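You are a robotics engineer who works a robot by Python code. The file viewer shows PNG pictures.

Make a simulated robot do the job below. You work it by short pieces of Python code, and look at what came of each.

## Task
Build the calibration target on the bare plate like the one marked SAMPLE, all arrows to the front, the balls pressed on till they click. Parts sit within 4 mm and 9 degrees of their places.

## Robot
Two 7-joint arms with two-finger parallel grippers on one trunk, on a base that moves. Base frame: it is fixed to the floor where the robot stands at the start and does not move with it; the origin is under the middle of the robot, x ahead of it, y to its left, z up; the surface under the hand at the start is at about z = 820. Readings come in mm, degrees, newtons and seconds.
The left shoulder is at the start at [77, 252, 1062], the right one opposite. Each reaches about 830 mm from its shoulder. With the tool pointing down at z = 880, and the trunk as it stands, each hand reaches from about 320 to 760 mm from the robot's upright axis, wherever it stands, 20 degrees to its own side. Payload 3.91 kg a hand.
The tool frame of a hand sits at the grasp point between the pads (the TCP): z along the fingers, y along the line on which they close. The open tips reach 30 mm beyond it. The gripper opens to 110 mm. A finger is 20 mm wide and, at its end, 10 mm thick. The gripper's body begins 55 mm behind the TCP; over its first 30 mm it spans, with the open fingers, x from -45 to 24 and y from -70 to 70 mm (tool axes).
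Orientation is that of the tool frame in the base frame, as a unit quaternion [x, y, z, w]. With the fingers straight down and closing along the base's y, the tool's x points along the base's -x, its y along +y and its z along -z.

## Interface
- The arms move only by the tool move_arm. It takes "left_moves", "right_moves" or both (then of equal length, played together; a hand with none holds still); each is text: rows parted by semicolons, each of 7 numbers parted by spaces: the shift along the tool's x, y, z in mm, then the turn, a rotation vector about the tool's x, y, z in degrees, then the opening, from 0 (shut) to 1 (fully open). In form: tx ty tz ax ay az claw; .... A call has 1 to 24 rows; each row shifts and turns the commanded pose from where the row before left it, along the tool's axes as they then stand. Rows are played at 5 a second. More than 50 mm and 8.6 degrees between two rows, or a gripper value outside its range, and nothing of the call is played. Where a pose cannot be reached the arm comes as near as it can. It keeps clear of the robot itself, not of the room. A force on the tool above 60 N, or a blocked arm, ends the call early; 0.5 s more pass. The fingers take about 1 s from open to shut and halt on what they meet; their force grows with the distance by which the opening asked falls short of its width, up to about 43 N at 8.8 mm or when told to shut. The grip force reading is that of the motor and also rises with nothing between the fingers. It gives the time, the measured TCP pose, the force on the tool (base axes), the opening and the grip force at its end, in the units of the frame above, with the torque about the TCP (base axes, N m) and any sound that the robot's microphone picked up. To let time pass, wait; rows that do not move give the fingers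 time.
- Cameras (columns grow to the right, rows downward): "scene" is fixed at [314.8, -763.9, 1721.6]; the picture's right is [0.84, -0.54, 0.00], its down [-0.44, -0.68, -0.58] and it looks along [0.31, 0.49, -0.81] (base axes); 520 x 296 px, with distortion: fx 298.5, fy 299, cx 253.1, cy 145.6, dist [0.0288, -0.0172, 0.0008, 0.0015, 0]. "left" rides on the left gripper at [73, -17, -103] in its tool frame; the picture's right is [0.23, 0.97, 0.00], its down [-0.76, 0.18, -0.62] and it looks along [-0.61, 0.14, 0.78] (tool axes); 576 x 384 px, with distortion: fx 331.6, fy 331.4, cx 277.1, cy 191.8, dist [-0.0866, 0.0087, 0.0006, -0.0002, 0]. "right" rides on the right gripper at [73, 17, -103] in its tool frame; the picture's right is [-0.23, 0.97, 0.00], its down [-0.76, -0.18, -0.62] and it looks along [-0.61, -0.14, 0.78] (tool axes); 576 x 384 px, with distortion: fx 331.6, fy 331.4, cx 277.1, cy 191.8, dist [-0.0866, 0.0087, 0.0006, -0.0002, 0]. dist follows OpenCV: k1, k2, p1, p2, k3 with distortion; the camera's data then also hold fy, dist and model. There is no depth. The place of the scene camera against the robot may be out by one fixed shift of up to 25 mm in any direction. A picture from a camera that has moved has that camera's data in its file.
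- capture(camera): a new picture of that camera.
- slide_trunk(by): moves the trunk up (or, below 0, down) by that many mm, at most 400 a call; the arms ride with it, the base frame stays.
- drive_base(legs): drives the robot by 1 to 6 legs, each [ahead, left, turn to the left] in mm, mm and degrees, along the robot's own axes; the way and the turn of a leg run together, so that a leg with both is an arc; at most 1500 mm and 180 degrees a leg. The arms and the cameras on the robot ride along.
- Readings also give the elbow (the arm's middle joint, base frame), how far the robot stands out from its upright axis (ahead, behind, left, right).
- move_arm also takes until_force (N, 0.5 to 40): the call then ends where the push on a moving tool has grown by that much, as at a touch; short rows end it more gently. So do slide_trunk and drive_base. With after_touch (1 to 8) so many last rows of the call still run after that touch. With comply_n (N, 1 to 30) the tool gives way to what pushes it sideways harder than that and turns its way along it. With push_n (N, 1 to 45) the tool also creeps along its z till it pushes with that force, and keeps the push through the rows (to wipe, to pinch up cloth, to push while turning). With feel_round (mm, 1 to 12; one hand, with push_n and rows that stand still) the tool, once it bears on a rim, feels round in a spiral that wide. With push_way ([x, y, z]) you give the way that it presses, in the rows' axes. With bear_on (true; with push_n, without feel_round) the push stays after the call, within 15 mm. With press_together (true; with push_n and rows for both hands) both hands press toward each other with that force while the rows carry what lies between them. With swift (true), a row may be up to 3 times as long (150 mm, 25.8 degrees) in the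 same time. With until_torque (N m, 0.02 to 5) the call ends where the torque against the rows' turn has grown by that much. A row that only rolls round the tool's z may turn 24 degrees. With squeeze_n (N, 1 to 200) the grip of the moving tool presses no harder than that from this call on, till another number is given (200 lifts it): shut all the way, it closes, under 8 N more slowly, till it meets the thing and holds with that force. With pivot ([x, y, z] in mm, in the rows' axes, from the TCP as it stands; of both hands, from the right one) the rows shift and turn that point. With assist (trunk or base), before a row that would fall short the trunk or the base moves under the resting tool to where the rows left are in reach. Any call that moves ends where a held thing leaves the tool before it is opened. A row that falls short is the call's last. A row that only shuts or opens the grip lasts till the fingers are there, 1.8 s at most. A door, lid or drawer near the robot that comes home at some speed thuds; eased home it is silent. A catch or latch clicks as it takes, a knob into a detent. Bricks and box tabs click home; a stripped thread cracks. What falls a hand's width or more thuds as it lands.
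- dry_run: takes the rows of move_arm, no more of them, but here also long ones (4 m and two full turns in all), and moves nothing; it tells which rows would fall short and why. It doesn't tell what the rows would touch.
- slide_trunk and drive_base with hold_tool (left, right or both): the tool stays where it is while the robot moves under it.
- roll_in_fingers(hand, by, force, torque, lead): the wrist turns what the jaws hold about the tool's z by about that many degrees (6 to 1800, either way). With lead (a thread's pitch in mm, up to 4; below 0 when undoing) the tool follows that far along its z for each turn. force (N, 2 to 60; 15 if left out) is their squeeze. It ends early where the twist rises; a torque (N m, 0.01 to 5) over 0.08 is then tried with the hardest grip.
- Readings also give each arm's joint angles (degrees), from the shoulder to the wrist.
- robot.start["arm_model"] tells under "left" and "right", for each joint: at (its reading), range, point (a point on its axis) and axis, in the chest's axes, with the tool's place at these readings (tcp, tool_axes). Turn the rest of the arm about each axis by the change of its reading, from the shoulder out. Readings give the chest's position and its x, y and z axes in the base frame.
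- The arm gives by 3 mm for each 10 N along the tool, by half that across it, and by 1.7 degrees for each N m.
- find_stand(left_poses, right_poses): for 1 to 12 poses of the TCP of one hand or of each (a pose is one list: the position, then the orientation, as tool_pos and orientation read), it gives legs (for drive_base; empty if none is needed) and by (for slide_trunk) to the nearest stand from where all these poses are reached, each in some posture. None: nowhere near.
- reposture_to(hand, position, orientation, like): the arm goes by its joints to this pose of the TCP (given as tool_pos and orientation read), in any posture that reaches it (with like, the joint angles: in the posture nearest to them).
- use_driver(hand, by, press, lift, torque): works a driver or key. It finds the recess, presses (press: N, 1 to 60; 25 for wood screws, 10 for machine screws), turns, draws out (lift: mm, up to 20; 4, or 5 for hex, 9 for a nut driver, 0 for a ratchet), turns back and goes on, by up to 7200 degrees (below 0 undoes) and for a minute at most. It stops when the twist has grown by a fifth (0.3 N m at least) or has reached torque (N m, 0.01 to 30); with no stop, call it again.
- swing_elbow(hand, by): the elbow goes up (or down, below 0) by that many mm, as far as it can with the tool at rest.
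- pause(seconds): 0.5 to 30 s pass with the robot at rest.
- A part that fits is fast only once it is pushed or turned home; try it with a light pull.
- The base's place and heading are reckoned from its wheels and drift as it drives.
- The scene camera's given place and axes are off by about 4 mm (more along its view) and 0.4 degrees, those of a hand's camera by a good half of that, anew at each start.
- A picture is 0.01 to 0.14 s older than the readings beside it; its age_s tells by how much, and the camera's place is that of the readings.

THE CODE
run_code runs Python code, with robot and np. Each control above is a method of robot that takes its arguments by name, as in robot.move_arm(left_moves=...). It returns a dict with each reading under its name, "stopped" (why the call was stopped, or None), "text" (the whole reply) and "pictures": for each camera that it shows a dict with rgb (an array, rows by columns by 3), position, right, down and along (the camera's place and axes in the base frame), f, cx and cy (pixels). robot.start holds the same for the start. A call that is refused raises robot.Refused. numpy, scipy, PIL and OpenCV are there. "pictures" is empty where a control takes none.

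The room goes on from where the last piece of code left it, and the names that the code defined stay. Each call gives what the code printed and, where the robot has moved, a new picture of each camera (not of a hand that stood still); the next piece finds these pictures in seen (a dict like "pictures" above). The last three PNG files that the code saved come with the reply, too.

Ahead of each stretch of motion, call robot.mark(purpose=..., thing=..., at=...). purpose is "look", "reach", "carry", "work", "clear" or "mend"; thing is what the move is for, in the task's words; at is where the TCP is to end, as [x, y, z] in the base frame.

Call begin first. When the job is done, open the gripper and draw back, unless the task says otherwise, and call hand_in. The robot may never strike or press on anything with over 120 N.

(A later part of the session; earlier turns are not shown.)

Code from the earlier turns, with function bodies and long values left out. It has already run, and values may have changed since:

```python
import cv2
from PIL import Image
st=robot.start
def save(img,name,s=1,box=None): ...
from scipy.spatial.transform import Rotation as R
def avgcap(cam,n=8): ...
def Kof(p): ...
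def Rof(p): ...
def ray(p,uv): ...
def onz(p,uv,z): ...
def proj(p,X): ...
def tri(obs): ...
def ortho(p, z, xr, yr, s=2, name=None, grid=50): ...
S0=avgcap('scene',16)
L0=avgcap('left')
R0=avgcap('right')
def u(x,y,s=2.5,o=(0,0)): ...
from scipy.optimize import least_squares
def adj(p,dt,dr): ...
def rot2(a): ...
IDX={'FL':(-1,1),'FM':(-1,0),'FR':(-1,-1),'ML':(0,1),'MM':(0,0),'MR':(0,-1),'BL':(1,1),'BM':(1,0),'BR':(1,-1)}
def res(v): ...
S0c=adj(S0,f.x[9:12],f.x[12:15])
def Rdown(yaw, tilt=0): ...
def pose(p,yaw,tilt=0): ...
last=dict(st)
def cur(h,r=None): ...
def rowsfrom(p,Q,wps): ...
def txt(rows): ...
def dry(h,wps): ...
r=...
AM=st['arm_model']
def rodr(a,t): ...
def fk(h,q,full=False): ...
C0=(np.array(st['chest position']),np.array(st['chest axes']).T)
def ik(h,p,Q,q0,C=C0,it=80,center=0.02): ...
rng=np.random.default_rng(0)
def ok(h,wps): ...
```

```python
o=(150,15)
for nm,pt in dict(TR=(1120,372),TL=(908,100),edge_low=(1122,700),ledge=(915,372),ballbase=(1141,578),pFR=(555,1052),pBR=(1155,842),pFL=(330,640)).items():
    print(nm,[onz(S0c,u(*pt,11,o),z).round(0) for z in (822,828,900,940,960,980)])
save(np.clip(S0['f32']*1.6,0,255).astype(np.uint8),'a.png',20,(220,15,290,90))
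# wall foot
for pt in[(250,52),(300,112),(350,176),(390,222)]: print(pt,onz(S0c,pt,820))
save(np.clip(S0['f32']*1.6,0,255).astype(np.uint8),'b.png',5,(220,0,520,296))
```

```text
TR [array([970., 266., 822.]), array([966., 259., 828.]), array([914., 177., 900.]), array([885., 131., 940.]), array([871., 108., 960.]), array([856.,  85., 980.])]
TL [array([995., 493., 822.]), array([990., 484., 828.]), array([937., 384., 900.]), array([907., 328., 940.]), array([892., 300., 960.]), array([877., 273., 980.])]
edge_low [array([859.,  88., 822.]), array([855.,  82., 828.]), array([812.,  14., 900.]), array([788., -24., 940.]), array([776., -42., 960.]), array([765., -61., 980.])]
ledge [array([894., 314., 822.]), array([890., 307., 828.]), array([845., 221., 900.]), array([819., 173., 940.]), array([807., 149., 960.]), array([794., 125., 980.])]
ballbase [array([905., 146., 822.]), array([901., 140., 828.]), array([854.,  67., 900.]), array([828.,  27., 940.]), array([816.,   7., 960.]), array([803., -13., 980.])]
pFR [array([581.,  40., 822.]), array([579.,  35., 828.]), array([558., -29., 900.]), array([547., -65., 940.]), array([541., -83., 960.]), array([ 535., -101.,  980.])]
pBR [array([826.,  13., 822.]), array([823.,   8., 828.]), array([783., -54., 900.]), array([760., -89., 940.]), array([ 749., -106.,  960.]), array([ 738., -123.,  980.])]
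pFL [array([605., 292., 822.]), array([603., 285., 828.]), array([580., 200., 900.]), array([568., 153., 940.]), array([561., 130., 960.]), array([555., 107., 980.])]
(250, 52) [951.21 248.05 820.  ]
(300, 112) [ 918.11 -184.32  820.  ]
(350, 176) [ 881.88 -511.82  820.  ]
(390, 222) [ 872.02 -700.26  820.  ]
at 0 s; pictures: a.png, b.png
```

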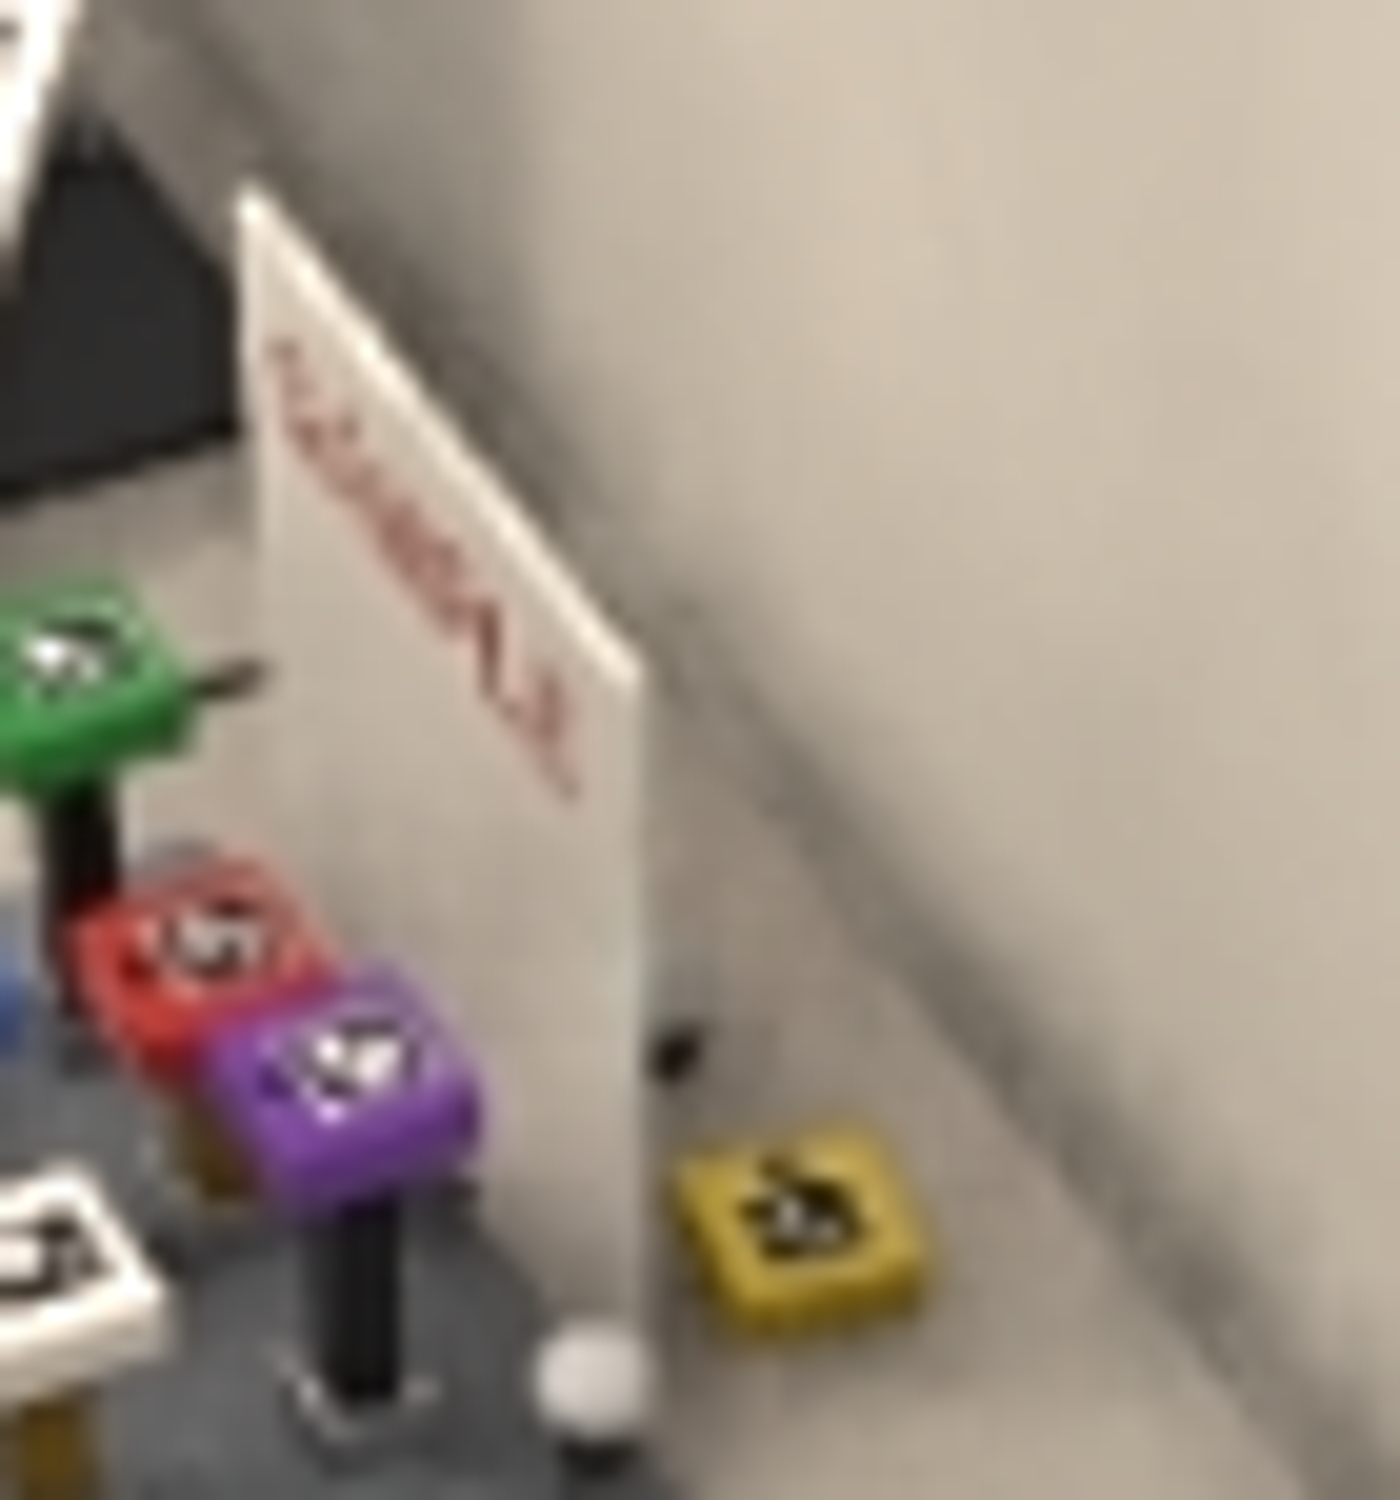

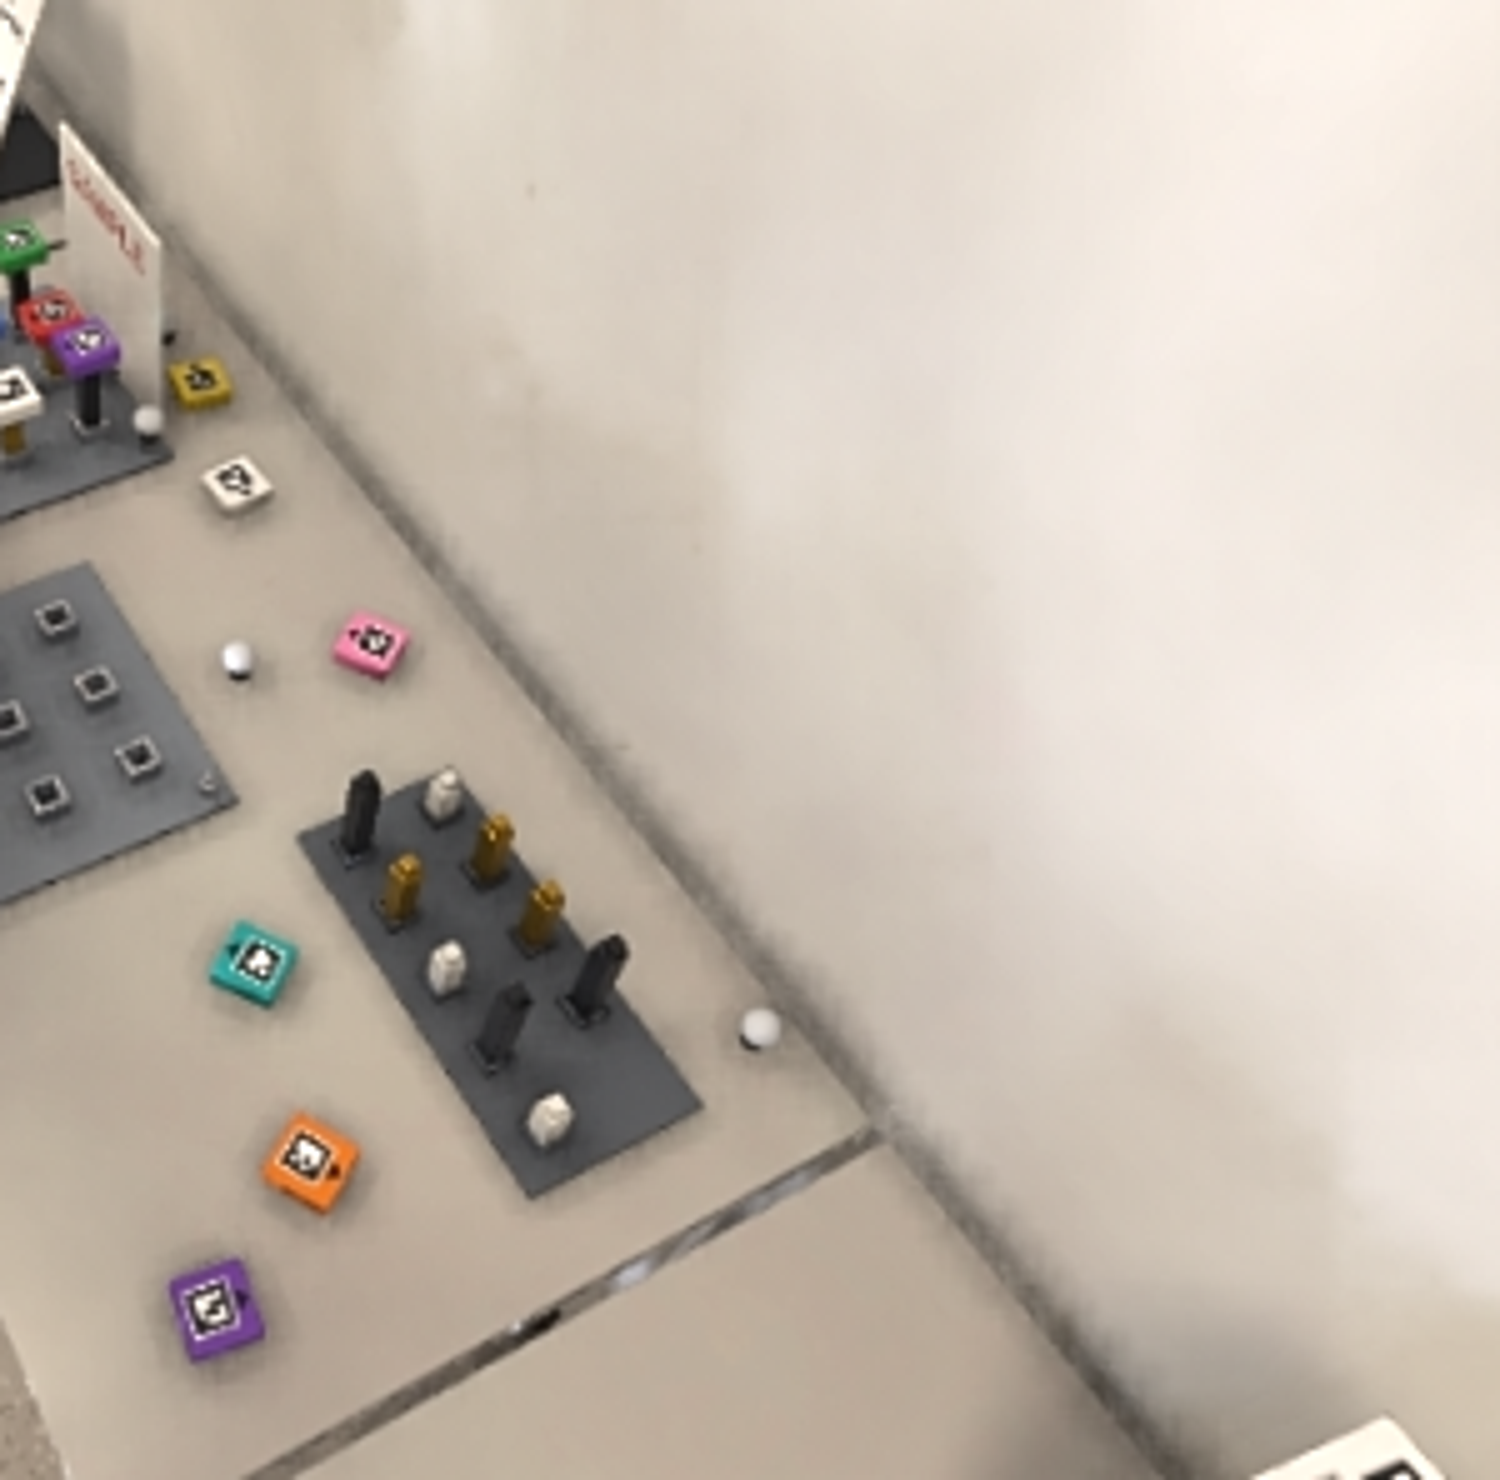

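```python
def intool(p,h,r):
    t,Q=cur(h,r); q=dict(p); q['position']=Q.inv().apply(p['position']-t)
    for k in('right','down','along'): q[k]=Q.inv().apply(p[k])
    return q
Lt=intool(L0,'left',st); Rt=intool(R0,'right',st)
print(Lt['position'],Lt['right'],Lt['down'],Lt['along']); print(Rt['position'],Rt['right'],Rt['down'],Rt['along'])
for nm,pt in dict(a=(10,488),b=(1310,690),c=(1436,885),d=(0,738)).items(): print('L',nm,[onz(Lt,u(*pt),z) for z in(-55,-60,-70)])
for nm,pt in dict(a=(105,680),b=(1338,475),c=(0,865)).items(): print('R',nm,[onz(Rt,u(*pt),z) for z in(-55,-60,-70)])
for nm,pt in dict(t1=(360,216),t2=(361,315),t3=(320,206),t4=(995,353),t5=(955,437),t6=(1030,355)).items(): print('Ltip',nm,onz(Lt,u(*pt),30))
for nm,pt in dict(t1=(392,348),t2=(436,432),t3=(360,353),t4=(1016,215),t5=(1017,315),t6=(1075,208)).items(): print('Rtip',nm,onz(Rt,u(*pt),30))
save(np.clip(S0['f32']*1.5,0,255).astype(np.uint8),'a.png',12,(80,0,180,105))
save(np.clip(S0['f32']*1.5,0,255).astype(np.uint8),'b.png',12,(110,105,200,215))
```

```text
[  71.7  -17.5 -103.3] [ 0.23  0.97 -0.  ] [-0.76  0.18 -0.62] [-0.61  0.14  0.78]
[  71.97   17.54 -104.1 ] [-0.23  0.97 -0.  ] [-0.76 -0.18 -0.62] [-0.61 -0.14  0.78]
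L a [array([ 21.14, -61.67, -55.  ]), array([ 26.37, -57.1 , -60.  ]), array([ 36.84, -47.95, -70.  ])]
L b [array([ 22.02,  57.77, -55.  ]), array([ 27.17,  49.98, -60.  ]), array([ 37.45,  34.39, -70.  ])]
L c [array([-14.43, 113.24, -55.  ]), array([ -5.51,  99.71, -60.  ]), array([ 12.32,  72.64, -70.  ])]
L d [array([-17.94, -74.29, -55.  ]), array([ -8.66, -68.42, -60.  ]), array([  9.9 , -56.66, -70.  ])]
R a [array([ 22.49, -54.35, -55.  ]), array([ 27.53, -47.03, -60.  ]), array([ 37.61, -32.39, -70.  ])]
R b [array([ 22.47,  58.89, -55.  ]), array([ 27.51,  54.68, -60.  ]), array([ 37.59,  46.26, -70.  ])]
R c [array([ -10.32, -100.16,  -55.  ]), array([ -1.94, -88.17, -60.  ]), array([ 14.82, -64.2 , -70.  ])]
Ltip t1 [ 10.67 -60.26  30.  ]
Ltip t2 [ -8.18 -60.15  30.  ]
Ltip t3 [ 11.06 -66.93  30.  ]
Ltip t4 [10.38 54.45 30.  ]
Ltip t5 [-9.19 55.05 30.  ]
Ltip t6 [11.58 61.12 30.  ]
Rtip t1 [ 11.21 -54.06  30.  ]
Rtip t2 [ -8.5 -53.9  30. ]
Rtip t3 [ 11.71 -60.46  30.  ]
Rtip t4 [10.77 59.05 30.  ]
Rtip t5 [-8.46 59.13 30.  ]
Rtip t6 [ 9.94 69.01 30.  ]
at 0 s; pictures: a.png, b.png
```

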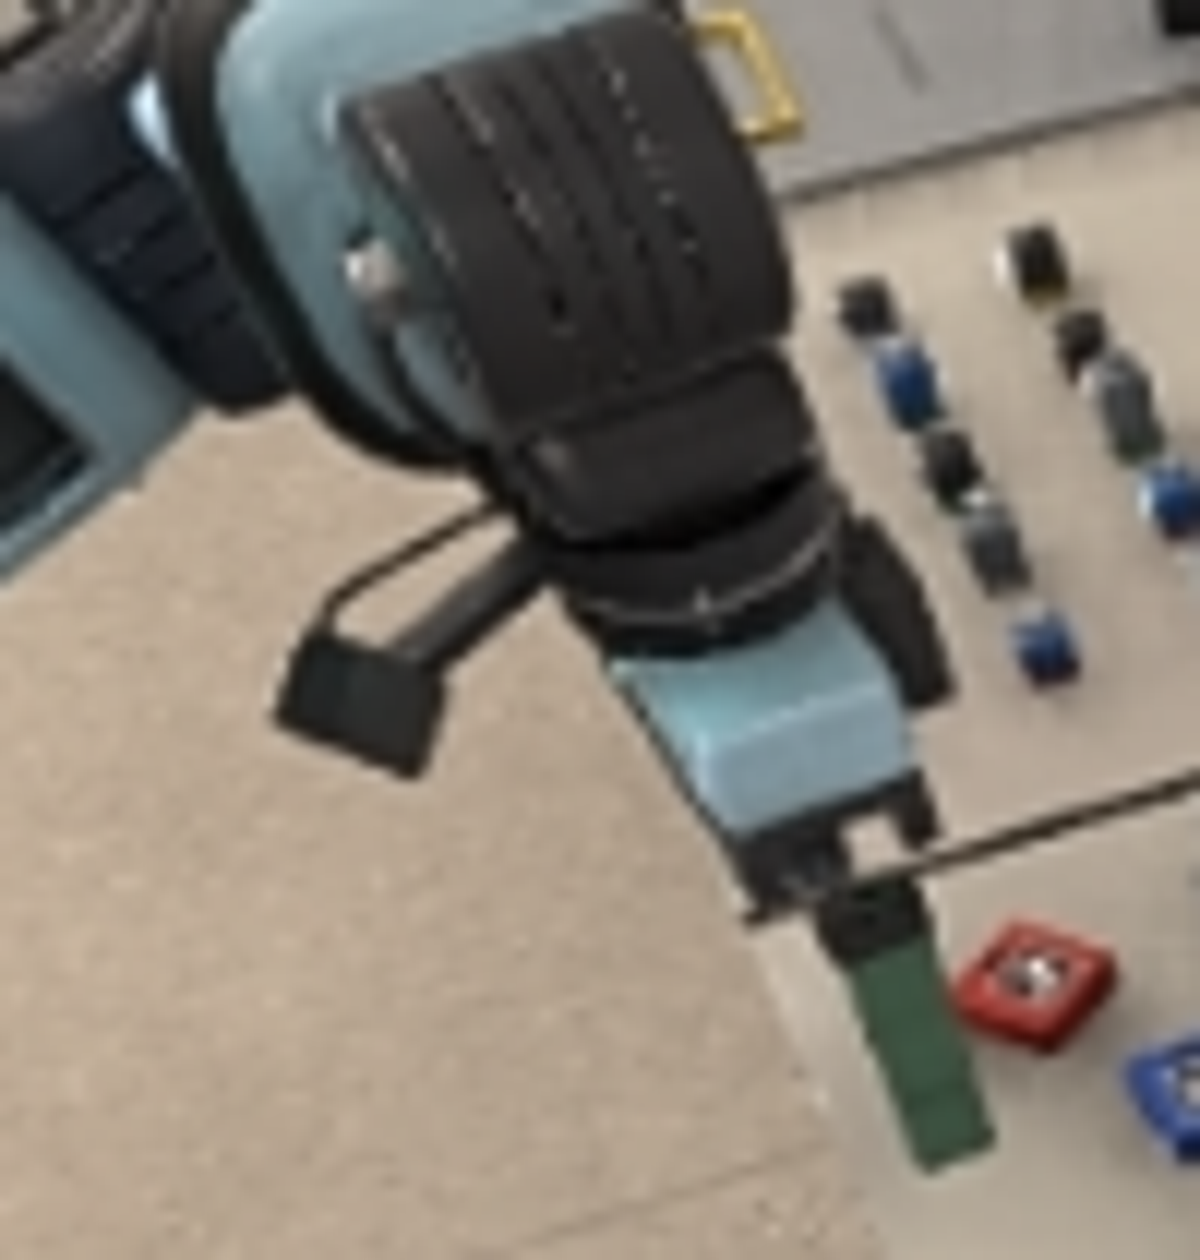

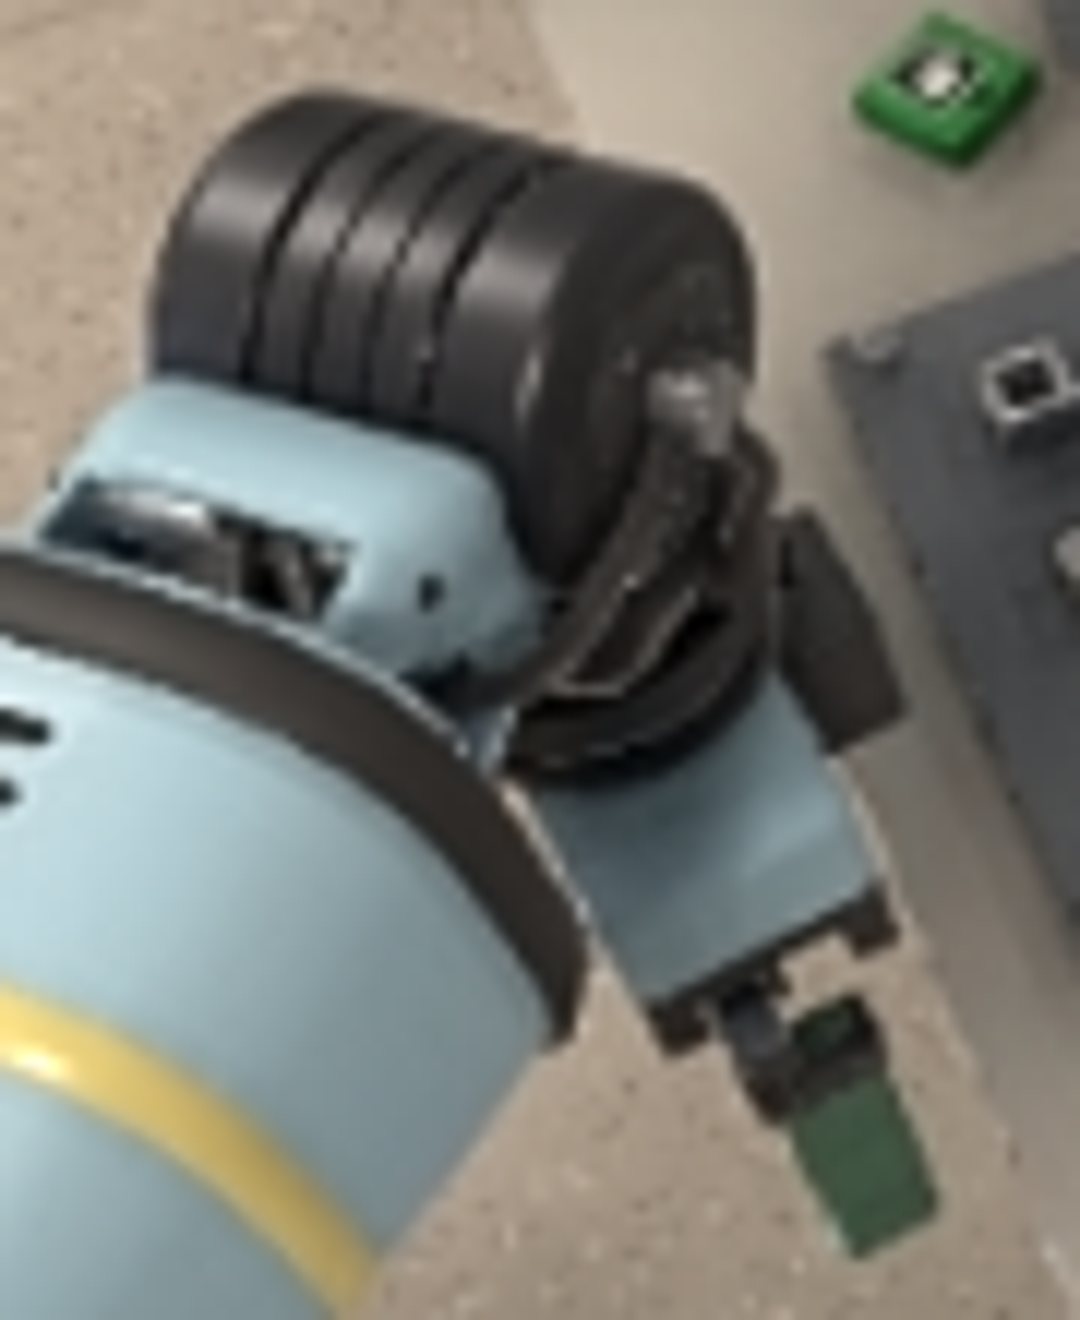

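```python
print(st['left_orientation'],st['left_tool_pos'])
LOG=[]
def upd(r,show=True):
    global last
    for k,v in r.items():
        if k not in('pictures',): last[k]=v
    LOG.append({k:v for k,v in r.items() if k!='pictures'})
    return r
robot.mark(purpose='reach',thing='the parts and the bare plate',at=[587,-175,1101])
r=upd(robot.drive_base(legs=[[155,-170,0]]))
print(r['text'])
```

```text
[0.0, 1.0, 0.0, 0.0] [432.1, -4.7, 1101.1]
clock: 2.5
left_tool_pos: [588.4, -177.7, 1101.1]
left_orientation: [0.001, 1.0, 0.0, 0.0]
left_contact_force: [0.5, 0.3, 0.9]
left_moment: [-0.01, 0.02, 0.01]
left_finger_gap: 109.7
left_finger_force: 0.0
left_joint angles: [140.3, 9.2, -71.2, 90.1, -70.9, 110.6, -92.6]
left_elbow: [546.8, 104.4, 1172.0]
right_tool_pos: [498.1, -534.2, 1079.5]
right_orientation: [0.0, 1.0, 0.0, -0.001]
right_contact_force: [0.0, 0.4, 0.2]
right_moment: [0.0, -0.02, 0.01]
right_finger_gap: 109.9
right_finger_force: 0.0
right_joint angles: [36.9, 118.9, 21.1, 124.0, 128.1, -93.1, 39.4]
right_elbow: [248.5, -708.9, 1234.7]
trunk travel left (down, up): [-325.0, 189.0]
robot x, y, heading: [156.1, -170.1, 0.0]
stands out: [485.0, 311.0, 344.0, 619.0]
chest position: [216.3, -171.7, 1073.2]
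chest axes: [[0.8456, -0.0015, -0.5339], [0.0019, 1.0, 0.0002], [0.5339, -0.0012, 0.8456]]
at 2 s; pictures: scene, right, left
```

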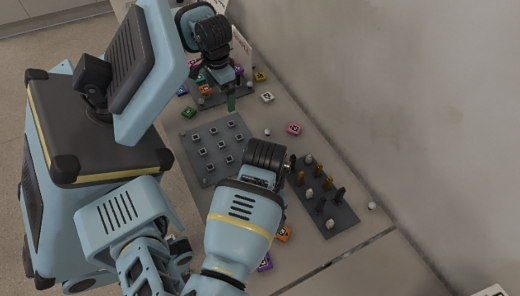

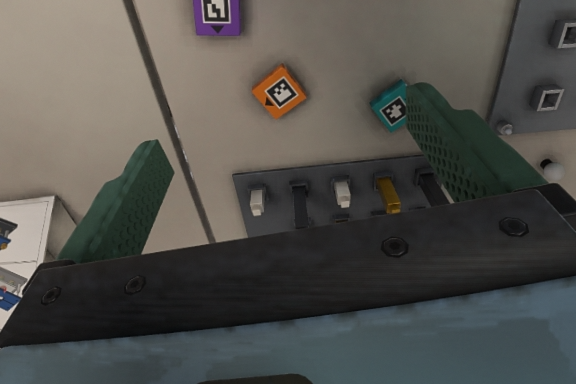

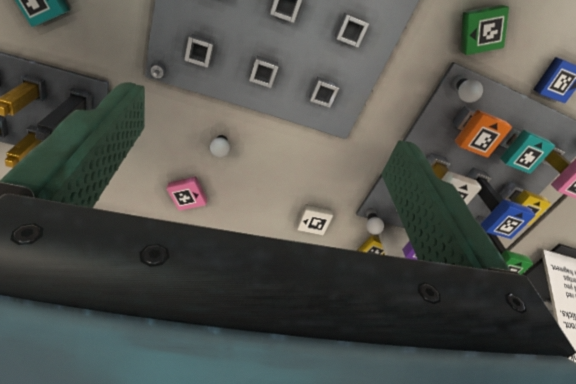

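```python
def shot(cam,n=6):
    p=avgcap(cam,n); p['cam']=cam
    if cam!='scene': p['tcp']=cur(cam); p['gap']=last[cam+'_finger_gap']
    return p
for p,h in((L0,'left'),(R0,'right')): p['cam']=h; p['tcp']=cur(h,st)
L1=shot('left');R1=shot('right');S1=shot('scene')
def br(p,g=1.3): return np.clip(p['f32']*g,0,255).astype(np.uint8)
save(br(L1,1.1)[::-1,::-1],'a.png',2.6)
save(br(R1,1.5),'b.png',4,(190,0,576,260))
save(br(L1,1.1),'c.png',5.5,(330,40,576,384))
for p,h in((L1,'left'),(R1,'right')):
    q=intool(p,h,last); print(q['position'],q['along'])
```

```text
[  72.37  -16.54 -103.4 ] [-0.61  0.14  0.78]
[  73.9    16.5  -101.95] [-0.61 -0.14  0.78]
at 2 s; pictures: a.png, b.png, c.png
```

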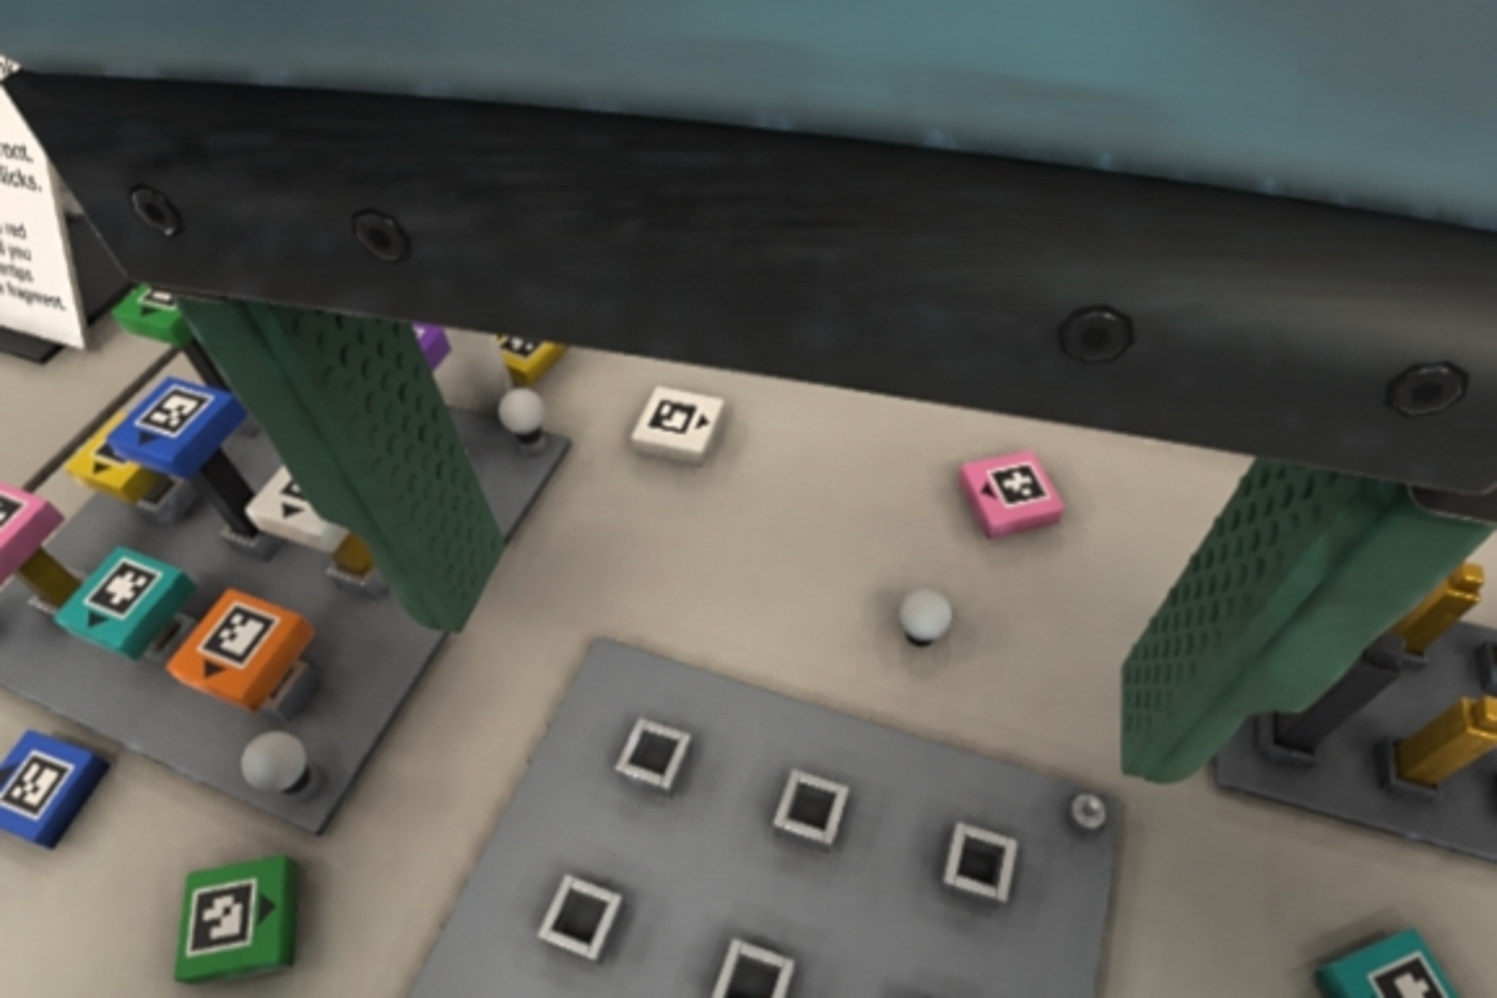

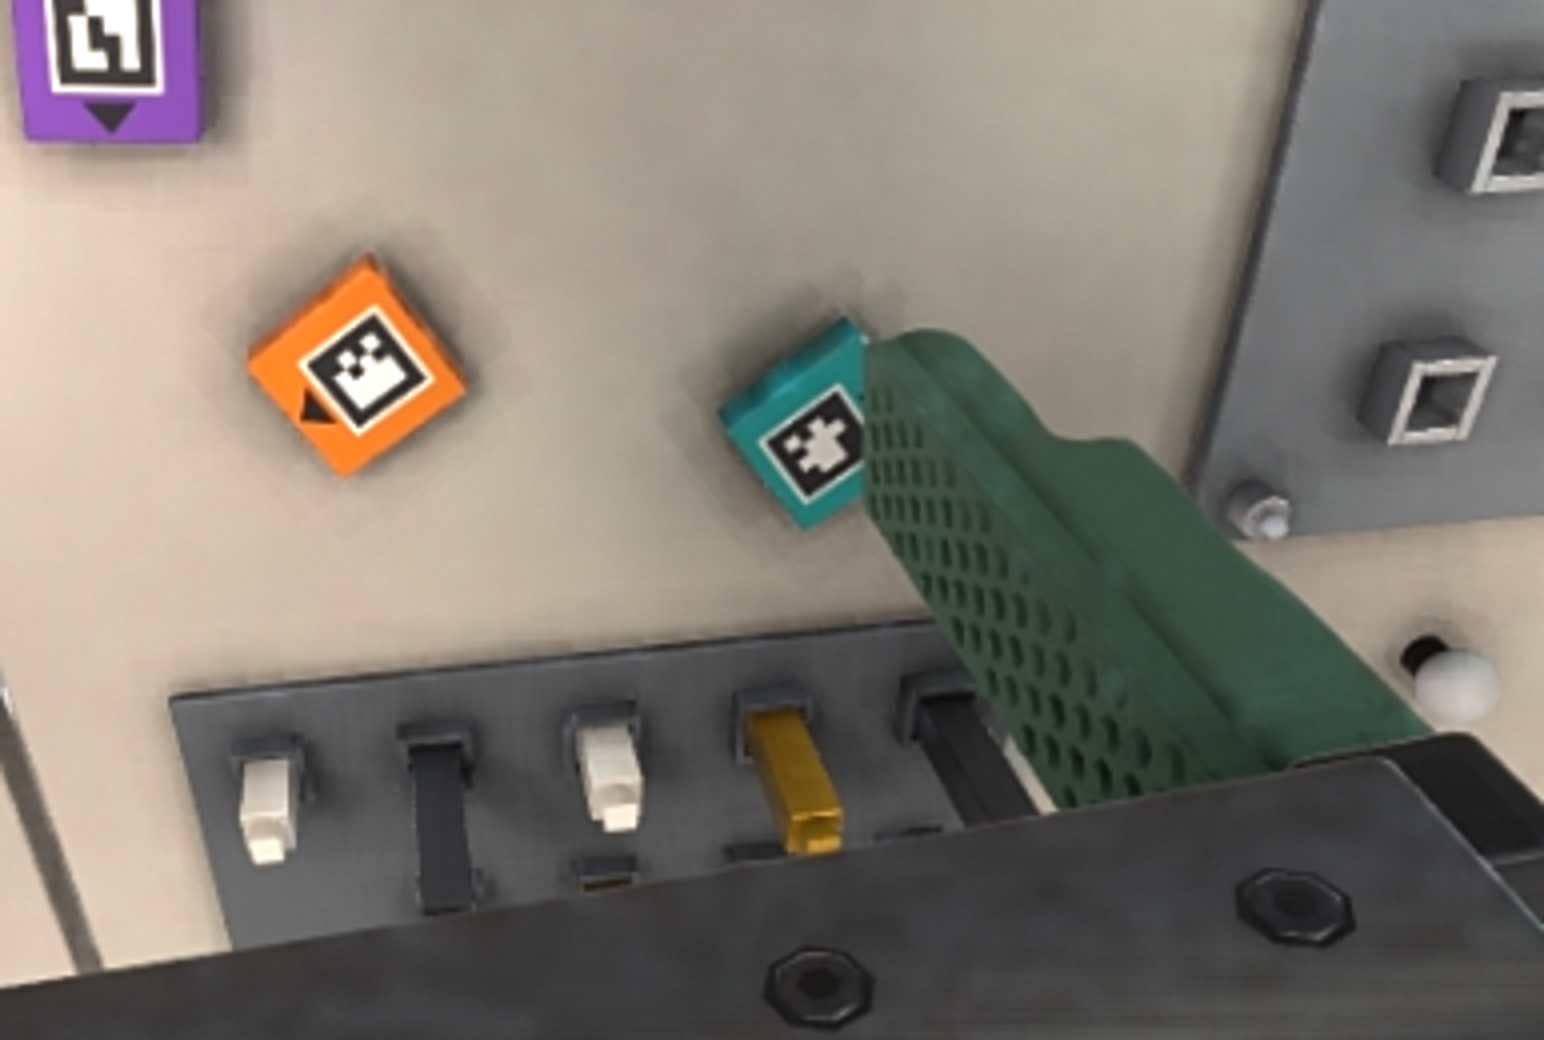

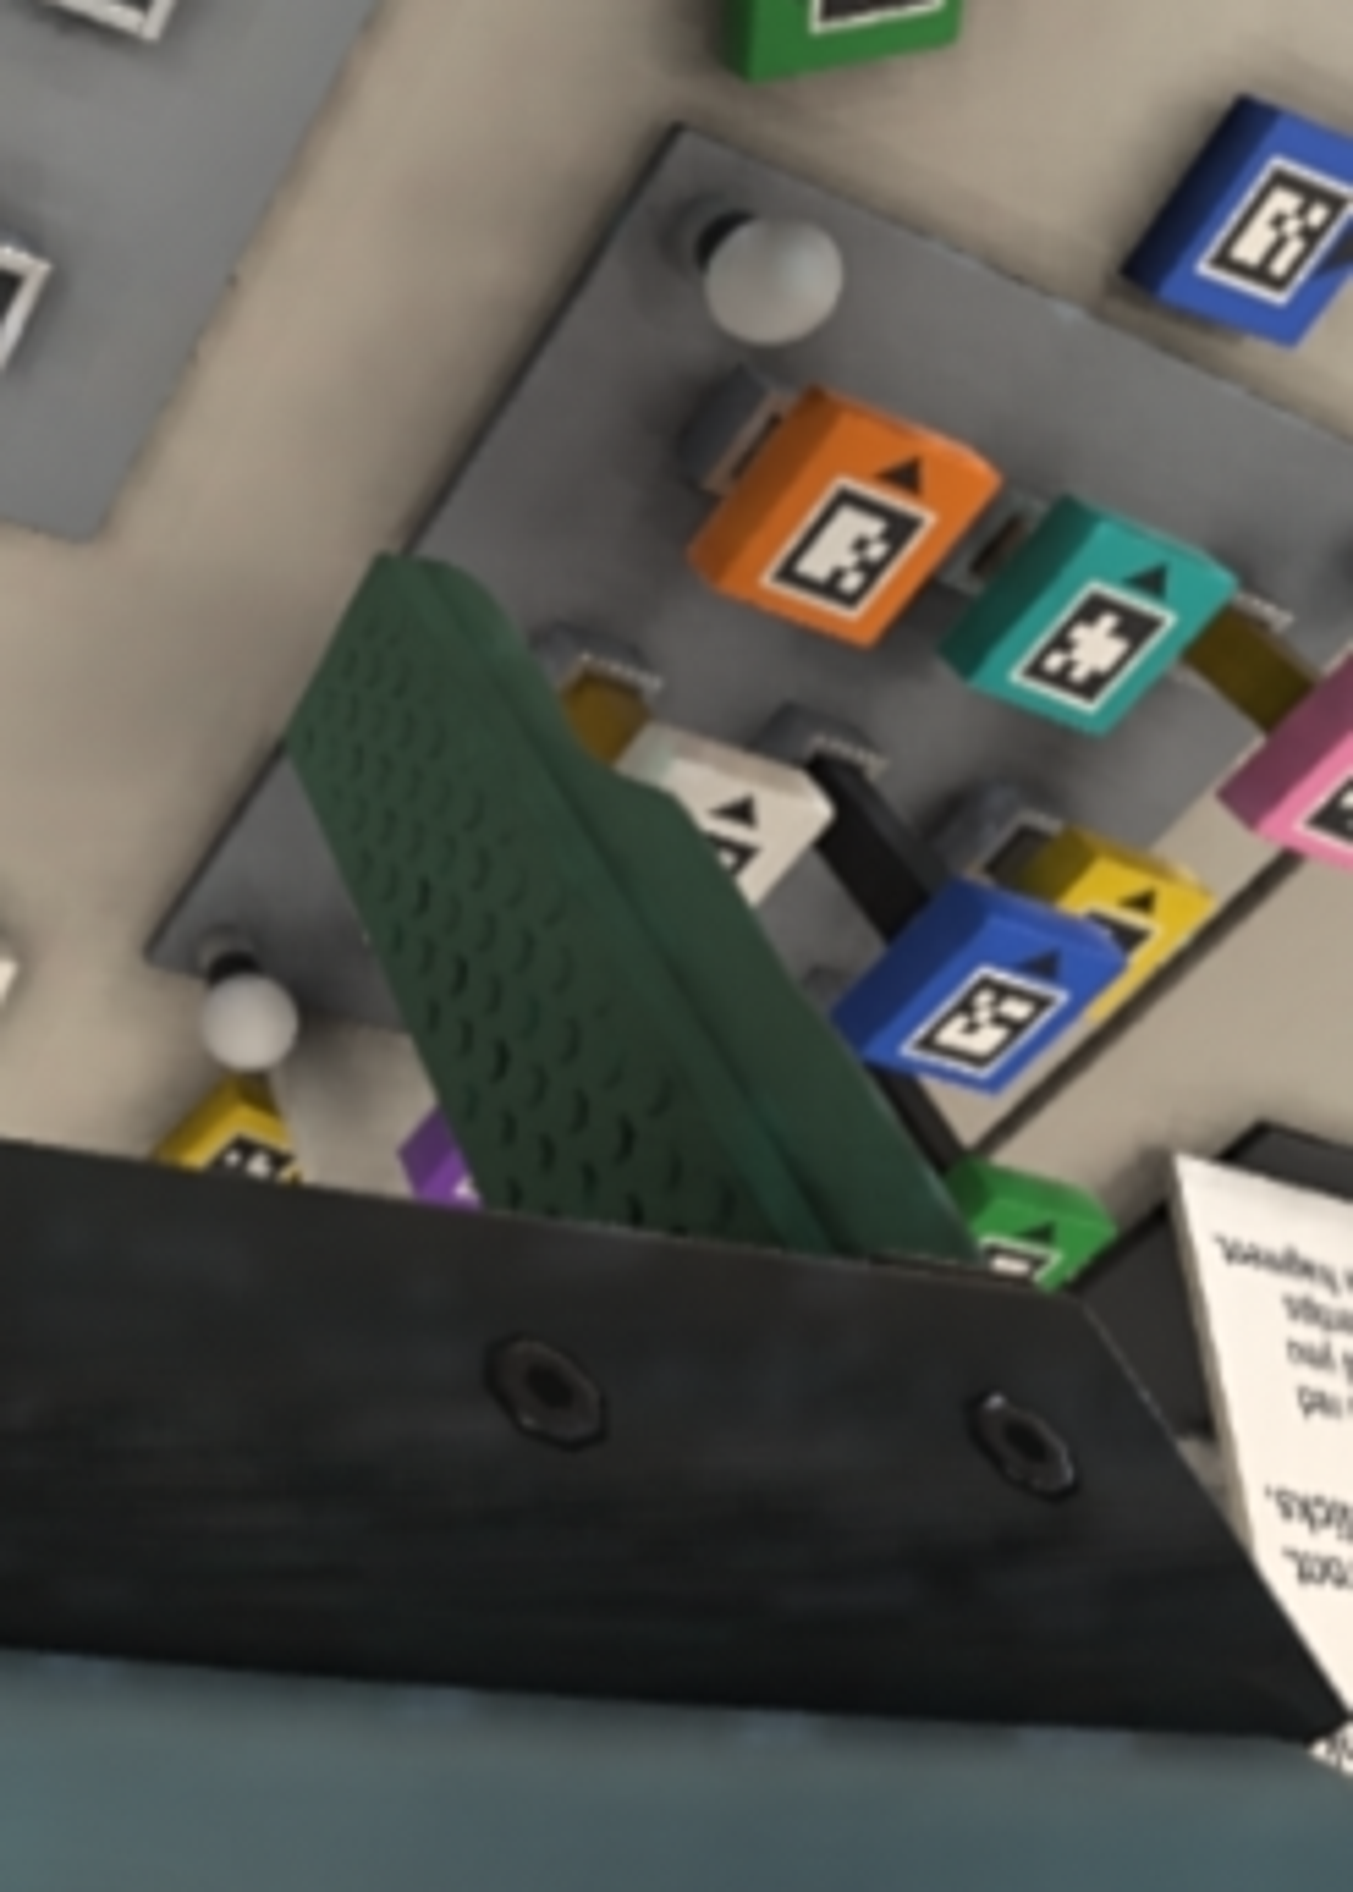

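```python
def patch(p,c,z,yaw=0,half=35,s=6,key='f32'):
    g=(np.arange(2*half*s+1)-half*s)/s
    V,U=np.meshgrid(-g,-g)   # U forward (up), V left
    xy=np.c_[U.ravel(),V.ravel()]@rot2(yaw).T+np.array(c[:2])
    uv=proj(p,np.c_[xy,np.full(len(xy),z)]).astype(np.float32)
    return cv2.remap(p[key],uv[:,0].reshape(U.shape),uv[:,1].reshape(U.shape),cv2.INTER_CUBIC)
def gridded(im,half=35,s=6,g=1.2,step=10):
    o=np.ascontiguousarray(np.clip(im*g,0,255).astype(np.uint8))
    for a in range(-(half//step)*step,half+1,step):
        for b in range(-(half//step)*step,half+1,step):
            cv2.drawMarker(o,(int((half+a)*s),int((half+b)*s)),(255,0,0) if (a or b) else (0,255,255),cv2.MARKER_CROSS,5,1)
    return o
def sheet(ims,name='a.png',n=3):
    ims=list(ims)
    while len(ims)%n: ims.append(np.zeros_like(ims[0]))
    Image.fromarray(np.vstack([np.hstack(ims[i:i+n]) for i in range(0,len(ims),n)])).save(name)
sheet([gridded(patch(R1,(560,-548),836,-62)),gridded(patch(L1,(533,48),836,-62)),gridded(patch(L0,(533,48),836,-62)),
 gridded(patch(L1,(572,-96),846,-5.8)),gridded(patch(L0,(500,-89),846,-5.8)),gridded(patch(R1,(628,-247),846,-5.8)),
 gridded(patch(L1,(832,-252),836,120)),gridded(patch(L1,(840,-55),836,-93)),gridded(patch(L1,(555,168),836,90))])
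```

```text
at 2 s; pictures: a.png
```

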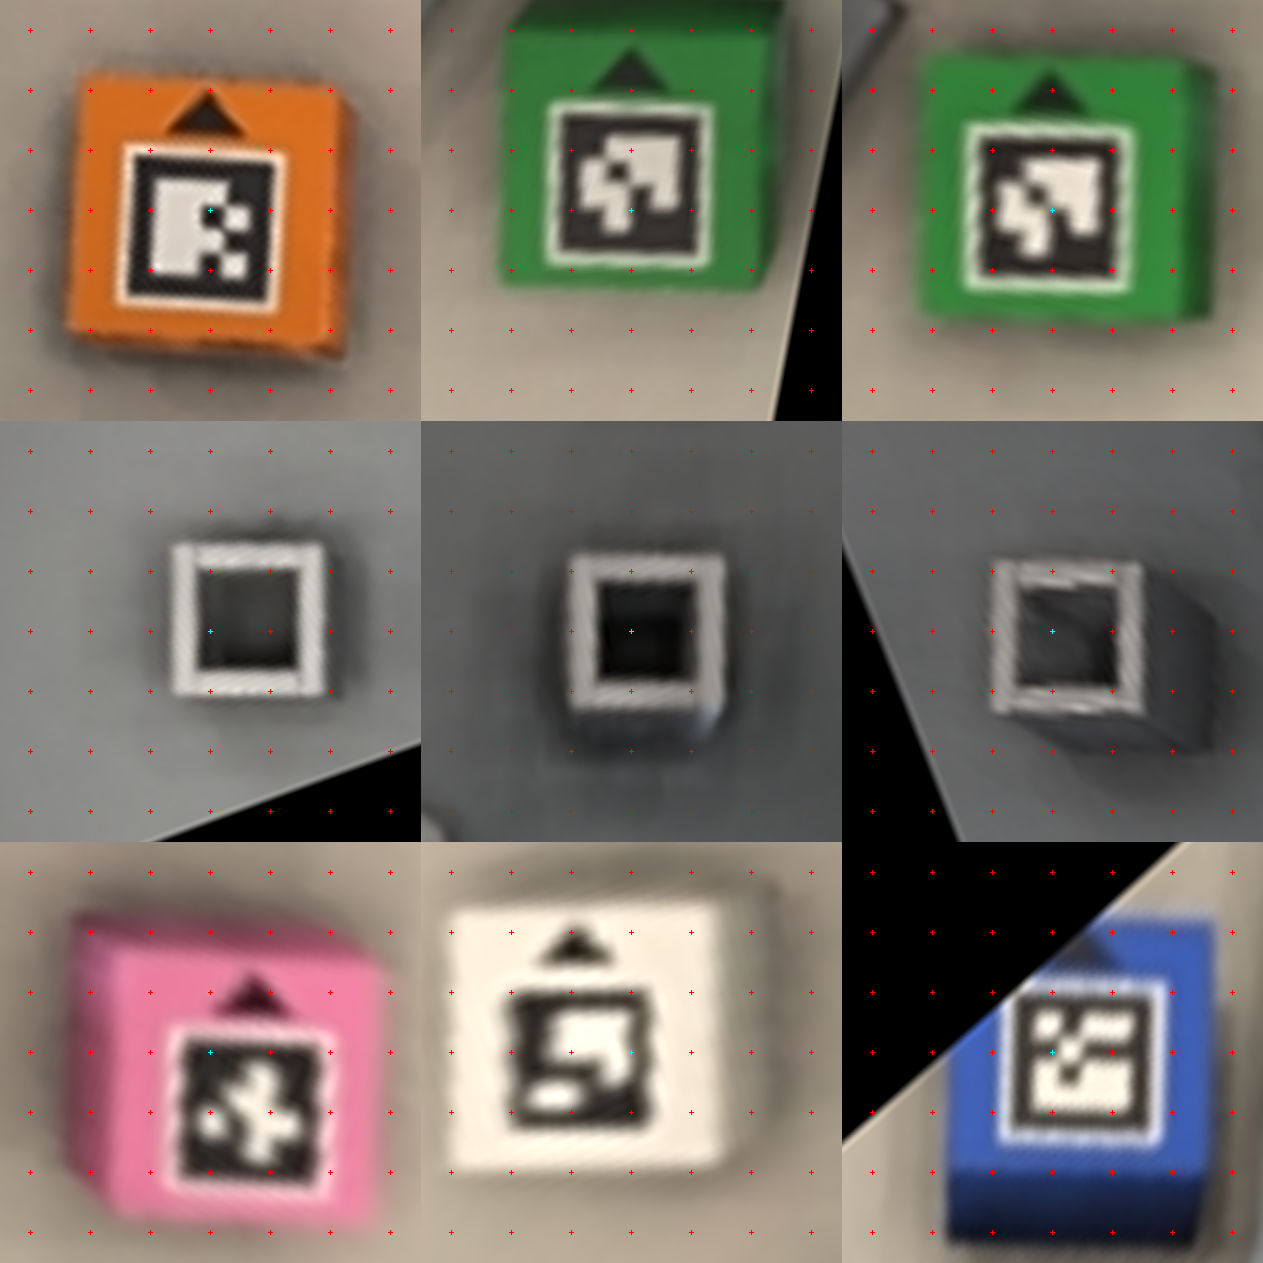

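```python
from scipy.special import erf
def roi(p,c,z,half):
    cs=proj(p,[[c[0]+a*half*1.45,c[1]+b*half*1.45,z] for a in(-1,1) for b in(-1,1)])
    H,W=p['rgb'].shape[:2]
    x0,y0=np.maximum(np.floor(cs.min(0)).astype(int),0); x1,y1=np.minimum(np.ceil(cs.max(0)).astype(int),[W-1,H-1])
    if x1<=x0 or y1<=y0: return None
    X,Y=np.meshgrid(np.arange(x0,x1+1),np.arange(y0,y1+1)); uv=np.c_[X.ravel(),Y.ravel()]
    return onz(p,uv,z)[:,:2],p['f32'][uv[:,1],uv[:,0]]
def sbox(l,h,s):
    f=lambda t:.5*(erf((t+h)/s/1.414)-erf((t-h)/s/1.414))
    return f(l[:,0])*f(l[:,1])
def fitsq(p,c,z,yaw,kind,search=8,chan=None):
    radii={'sock':(8.5,12.75),'tag':(12.,13.6)}[kind]; lo,hi={'sock':(6,15),'tag':(9.3,15.3)}[kind]
    o=roi(p,c,z,hi+search+2)
    if o is None: return None
    xy,col=o; I=col.mean(1) if kind=='sock' else col.min(1)
    px=np.linalg.norm(np.r_[c[:2],z]-p['position'])/p['f']
    def model(v,m):
        l=(xy[m]-v[:2])@rot2(v[2])/v[3]; b0=sbox(l,radii[0],abs(v[4])); b1=sbox(l,radii[1],abs(v[4]))
        A=np.c_[b0,b1-b0,1-b1]; w=np.linalg.lstsq(A,I[m],rcond=None)[0]; return A@w-I[m],w
    def mask(v):
        a=np.abs((xy-v[:2])@rot2(v[2])).max(1); return (a>lo)&(a<hi)
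    best=None; stp=1.0
    for dx in np.arange(-search,search+.1,stp):
        for dy in np.arange(-search,search+.1,stp):
            v=np.array([c[0]+dx,c[1]+dy,yaw,1,max(.7*px,.7)]); m=mask(v)
            if m.sum()<25: continue
            r,w=model(v,m); sc=(1-r.var()/I[m].var())*(1 if w[1]>w[0] else -1)*np.sqrt(I[m].var())
            if best is None or sc>best[0]: best=(sc,v)
    if best is None: return None
    v=best[1]
    for _ in range(3):
        m=mask(v); f=least_squares(lambda v:model(v,m)[0],v,x_scale=[1,1,3,.05,.3],loss='soft_l1',f_scale=12); v=f.x
    r,w=model(v,m)
    return dict(c=v[:2],yaw=v[2],scale=v[3],q=1-r.var()/I[m].var(),uv=proj(p,np.r_[v[:2],z]),cor=proj(p,np.c_[v[:2]+np.array([[1,1],[1,-1],[-1,-1],[-1,1]])*12*v[3]@rot2(v[2]).T,np.full(4,z)]))
PL=dict(c=np.array([564.4,-168.]),th=-5.8,z=846.)
def sock(k): return np.r_[PL['c']+rot2(PL['th'])@np.array(IDX[k])*72,PL['z']]
for nm,p,ks in(('L0',L0,'FL FM FR ML MR BL'),('R0',R0,'FL MR'),('L1',L1,'ML BL BM BR'),('R1',R1,'BR'),('S0',S0c,' '.join(IDX))):
    for k in ks.split():
        o=fitsq(p,sock(k),846,-5.8,'sock'); print(nm,k,o['c']-sock(k)[:2],round(o['yaw'],1),round(o['scale'],3),round(o['q'],2))
```

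```text
L0 FL [-0.31 -2.48] -6.0 0.998 0.95
L0 FM [-0.54 -2.63] -6.5 0.995 0.95
L0 FR [-0.83 -2.99] -5.9 0.995 0.93
L0 ML [-0.1  -2.98] -5.8 0.999 0.94
L0 MR [-0.54 -3.62] -5.6 0.996 0.89
L0 BL [ 0.28 -3.44] -6.0 0.998 0.93
R0 FL [-2.26  1.85] -6.2 0.987 0.92
R0 MR [-3.93  2.47] -5.8 0.989 0.89
L1 ML [ 1.49 -6.01] -5.7 0.988 0.95
L1 BL [ 1.45 -6.24] -5.6 0.995 0.93
L1 BM [ 1.44 -6.15] -5.7 0.995 0.95
L1 BR [ 1.44 -6.18] -5.8 0.998 0.97
R1 BR [-1.97 -2.42] -6.0 0.984 0.89
S0 FL [-0.31  1.65] -4.7 0.981 0.82
S0 FM [0.09 1.16] -4.9 0.989 0.82
S0 FR [-0.3  1.1] -6.6 0.997 0.9
S0 ML [-0.19  1.16] -8.4 0.997 0.85
S0 MM [0.33 1.24] -7.5 1.001 0.72
S0 MR [0.22 1.47] -6.6 0.994 0.75
S0 BL [0.6  1.41] -6.3 0.971 0.81
S0 BM [0.58 1.46] -2.6 0.977 0.82
S0 BR [0.48 1.35] -4.0 0.997 0.79
at 2 s; pictures: none, as the robot has not moved
```

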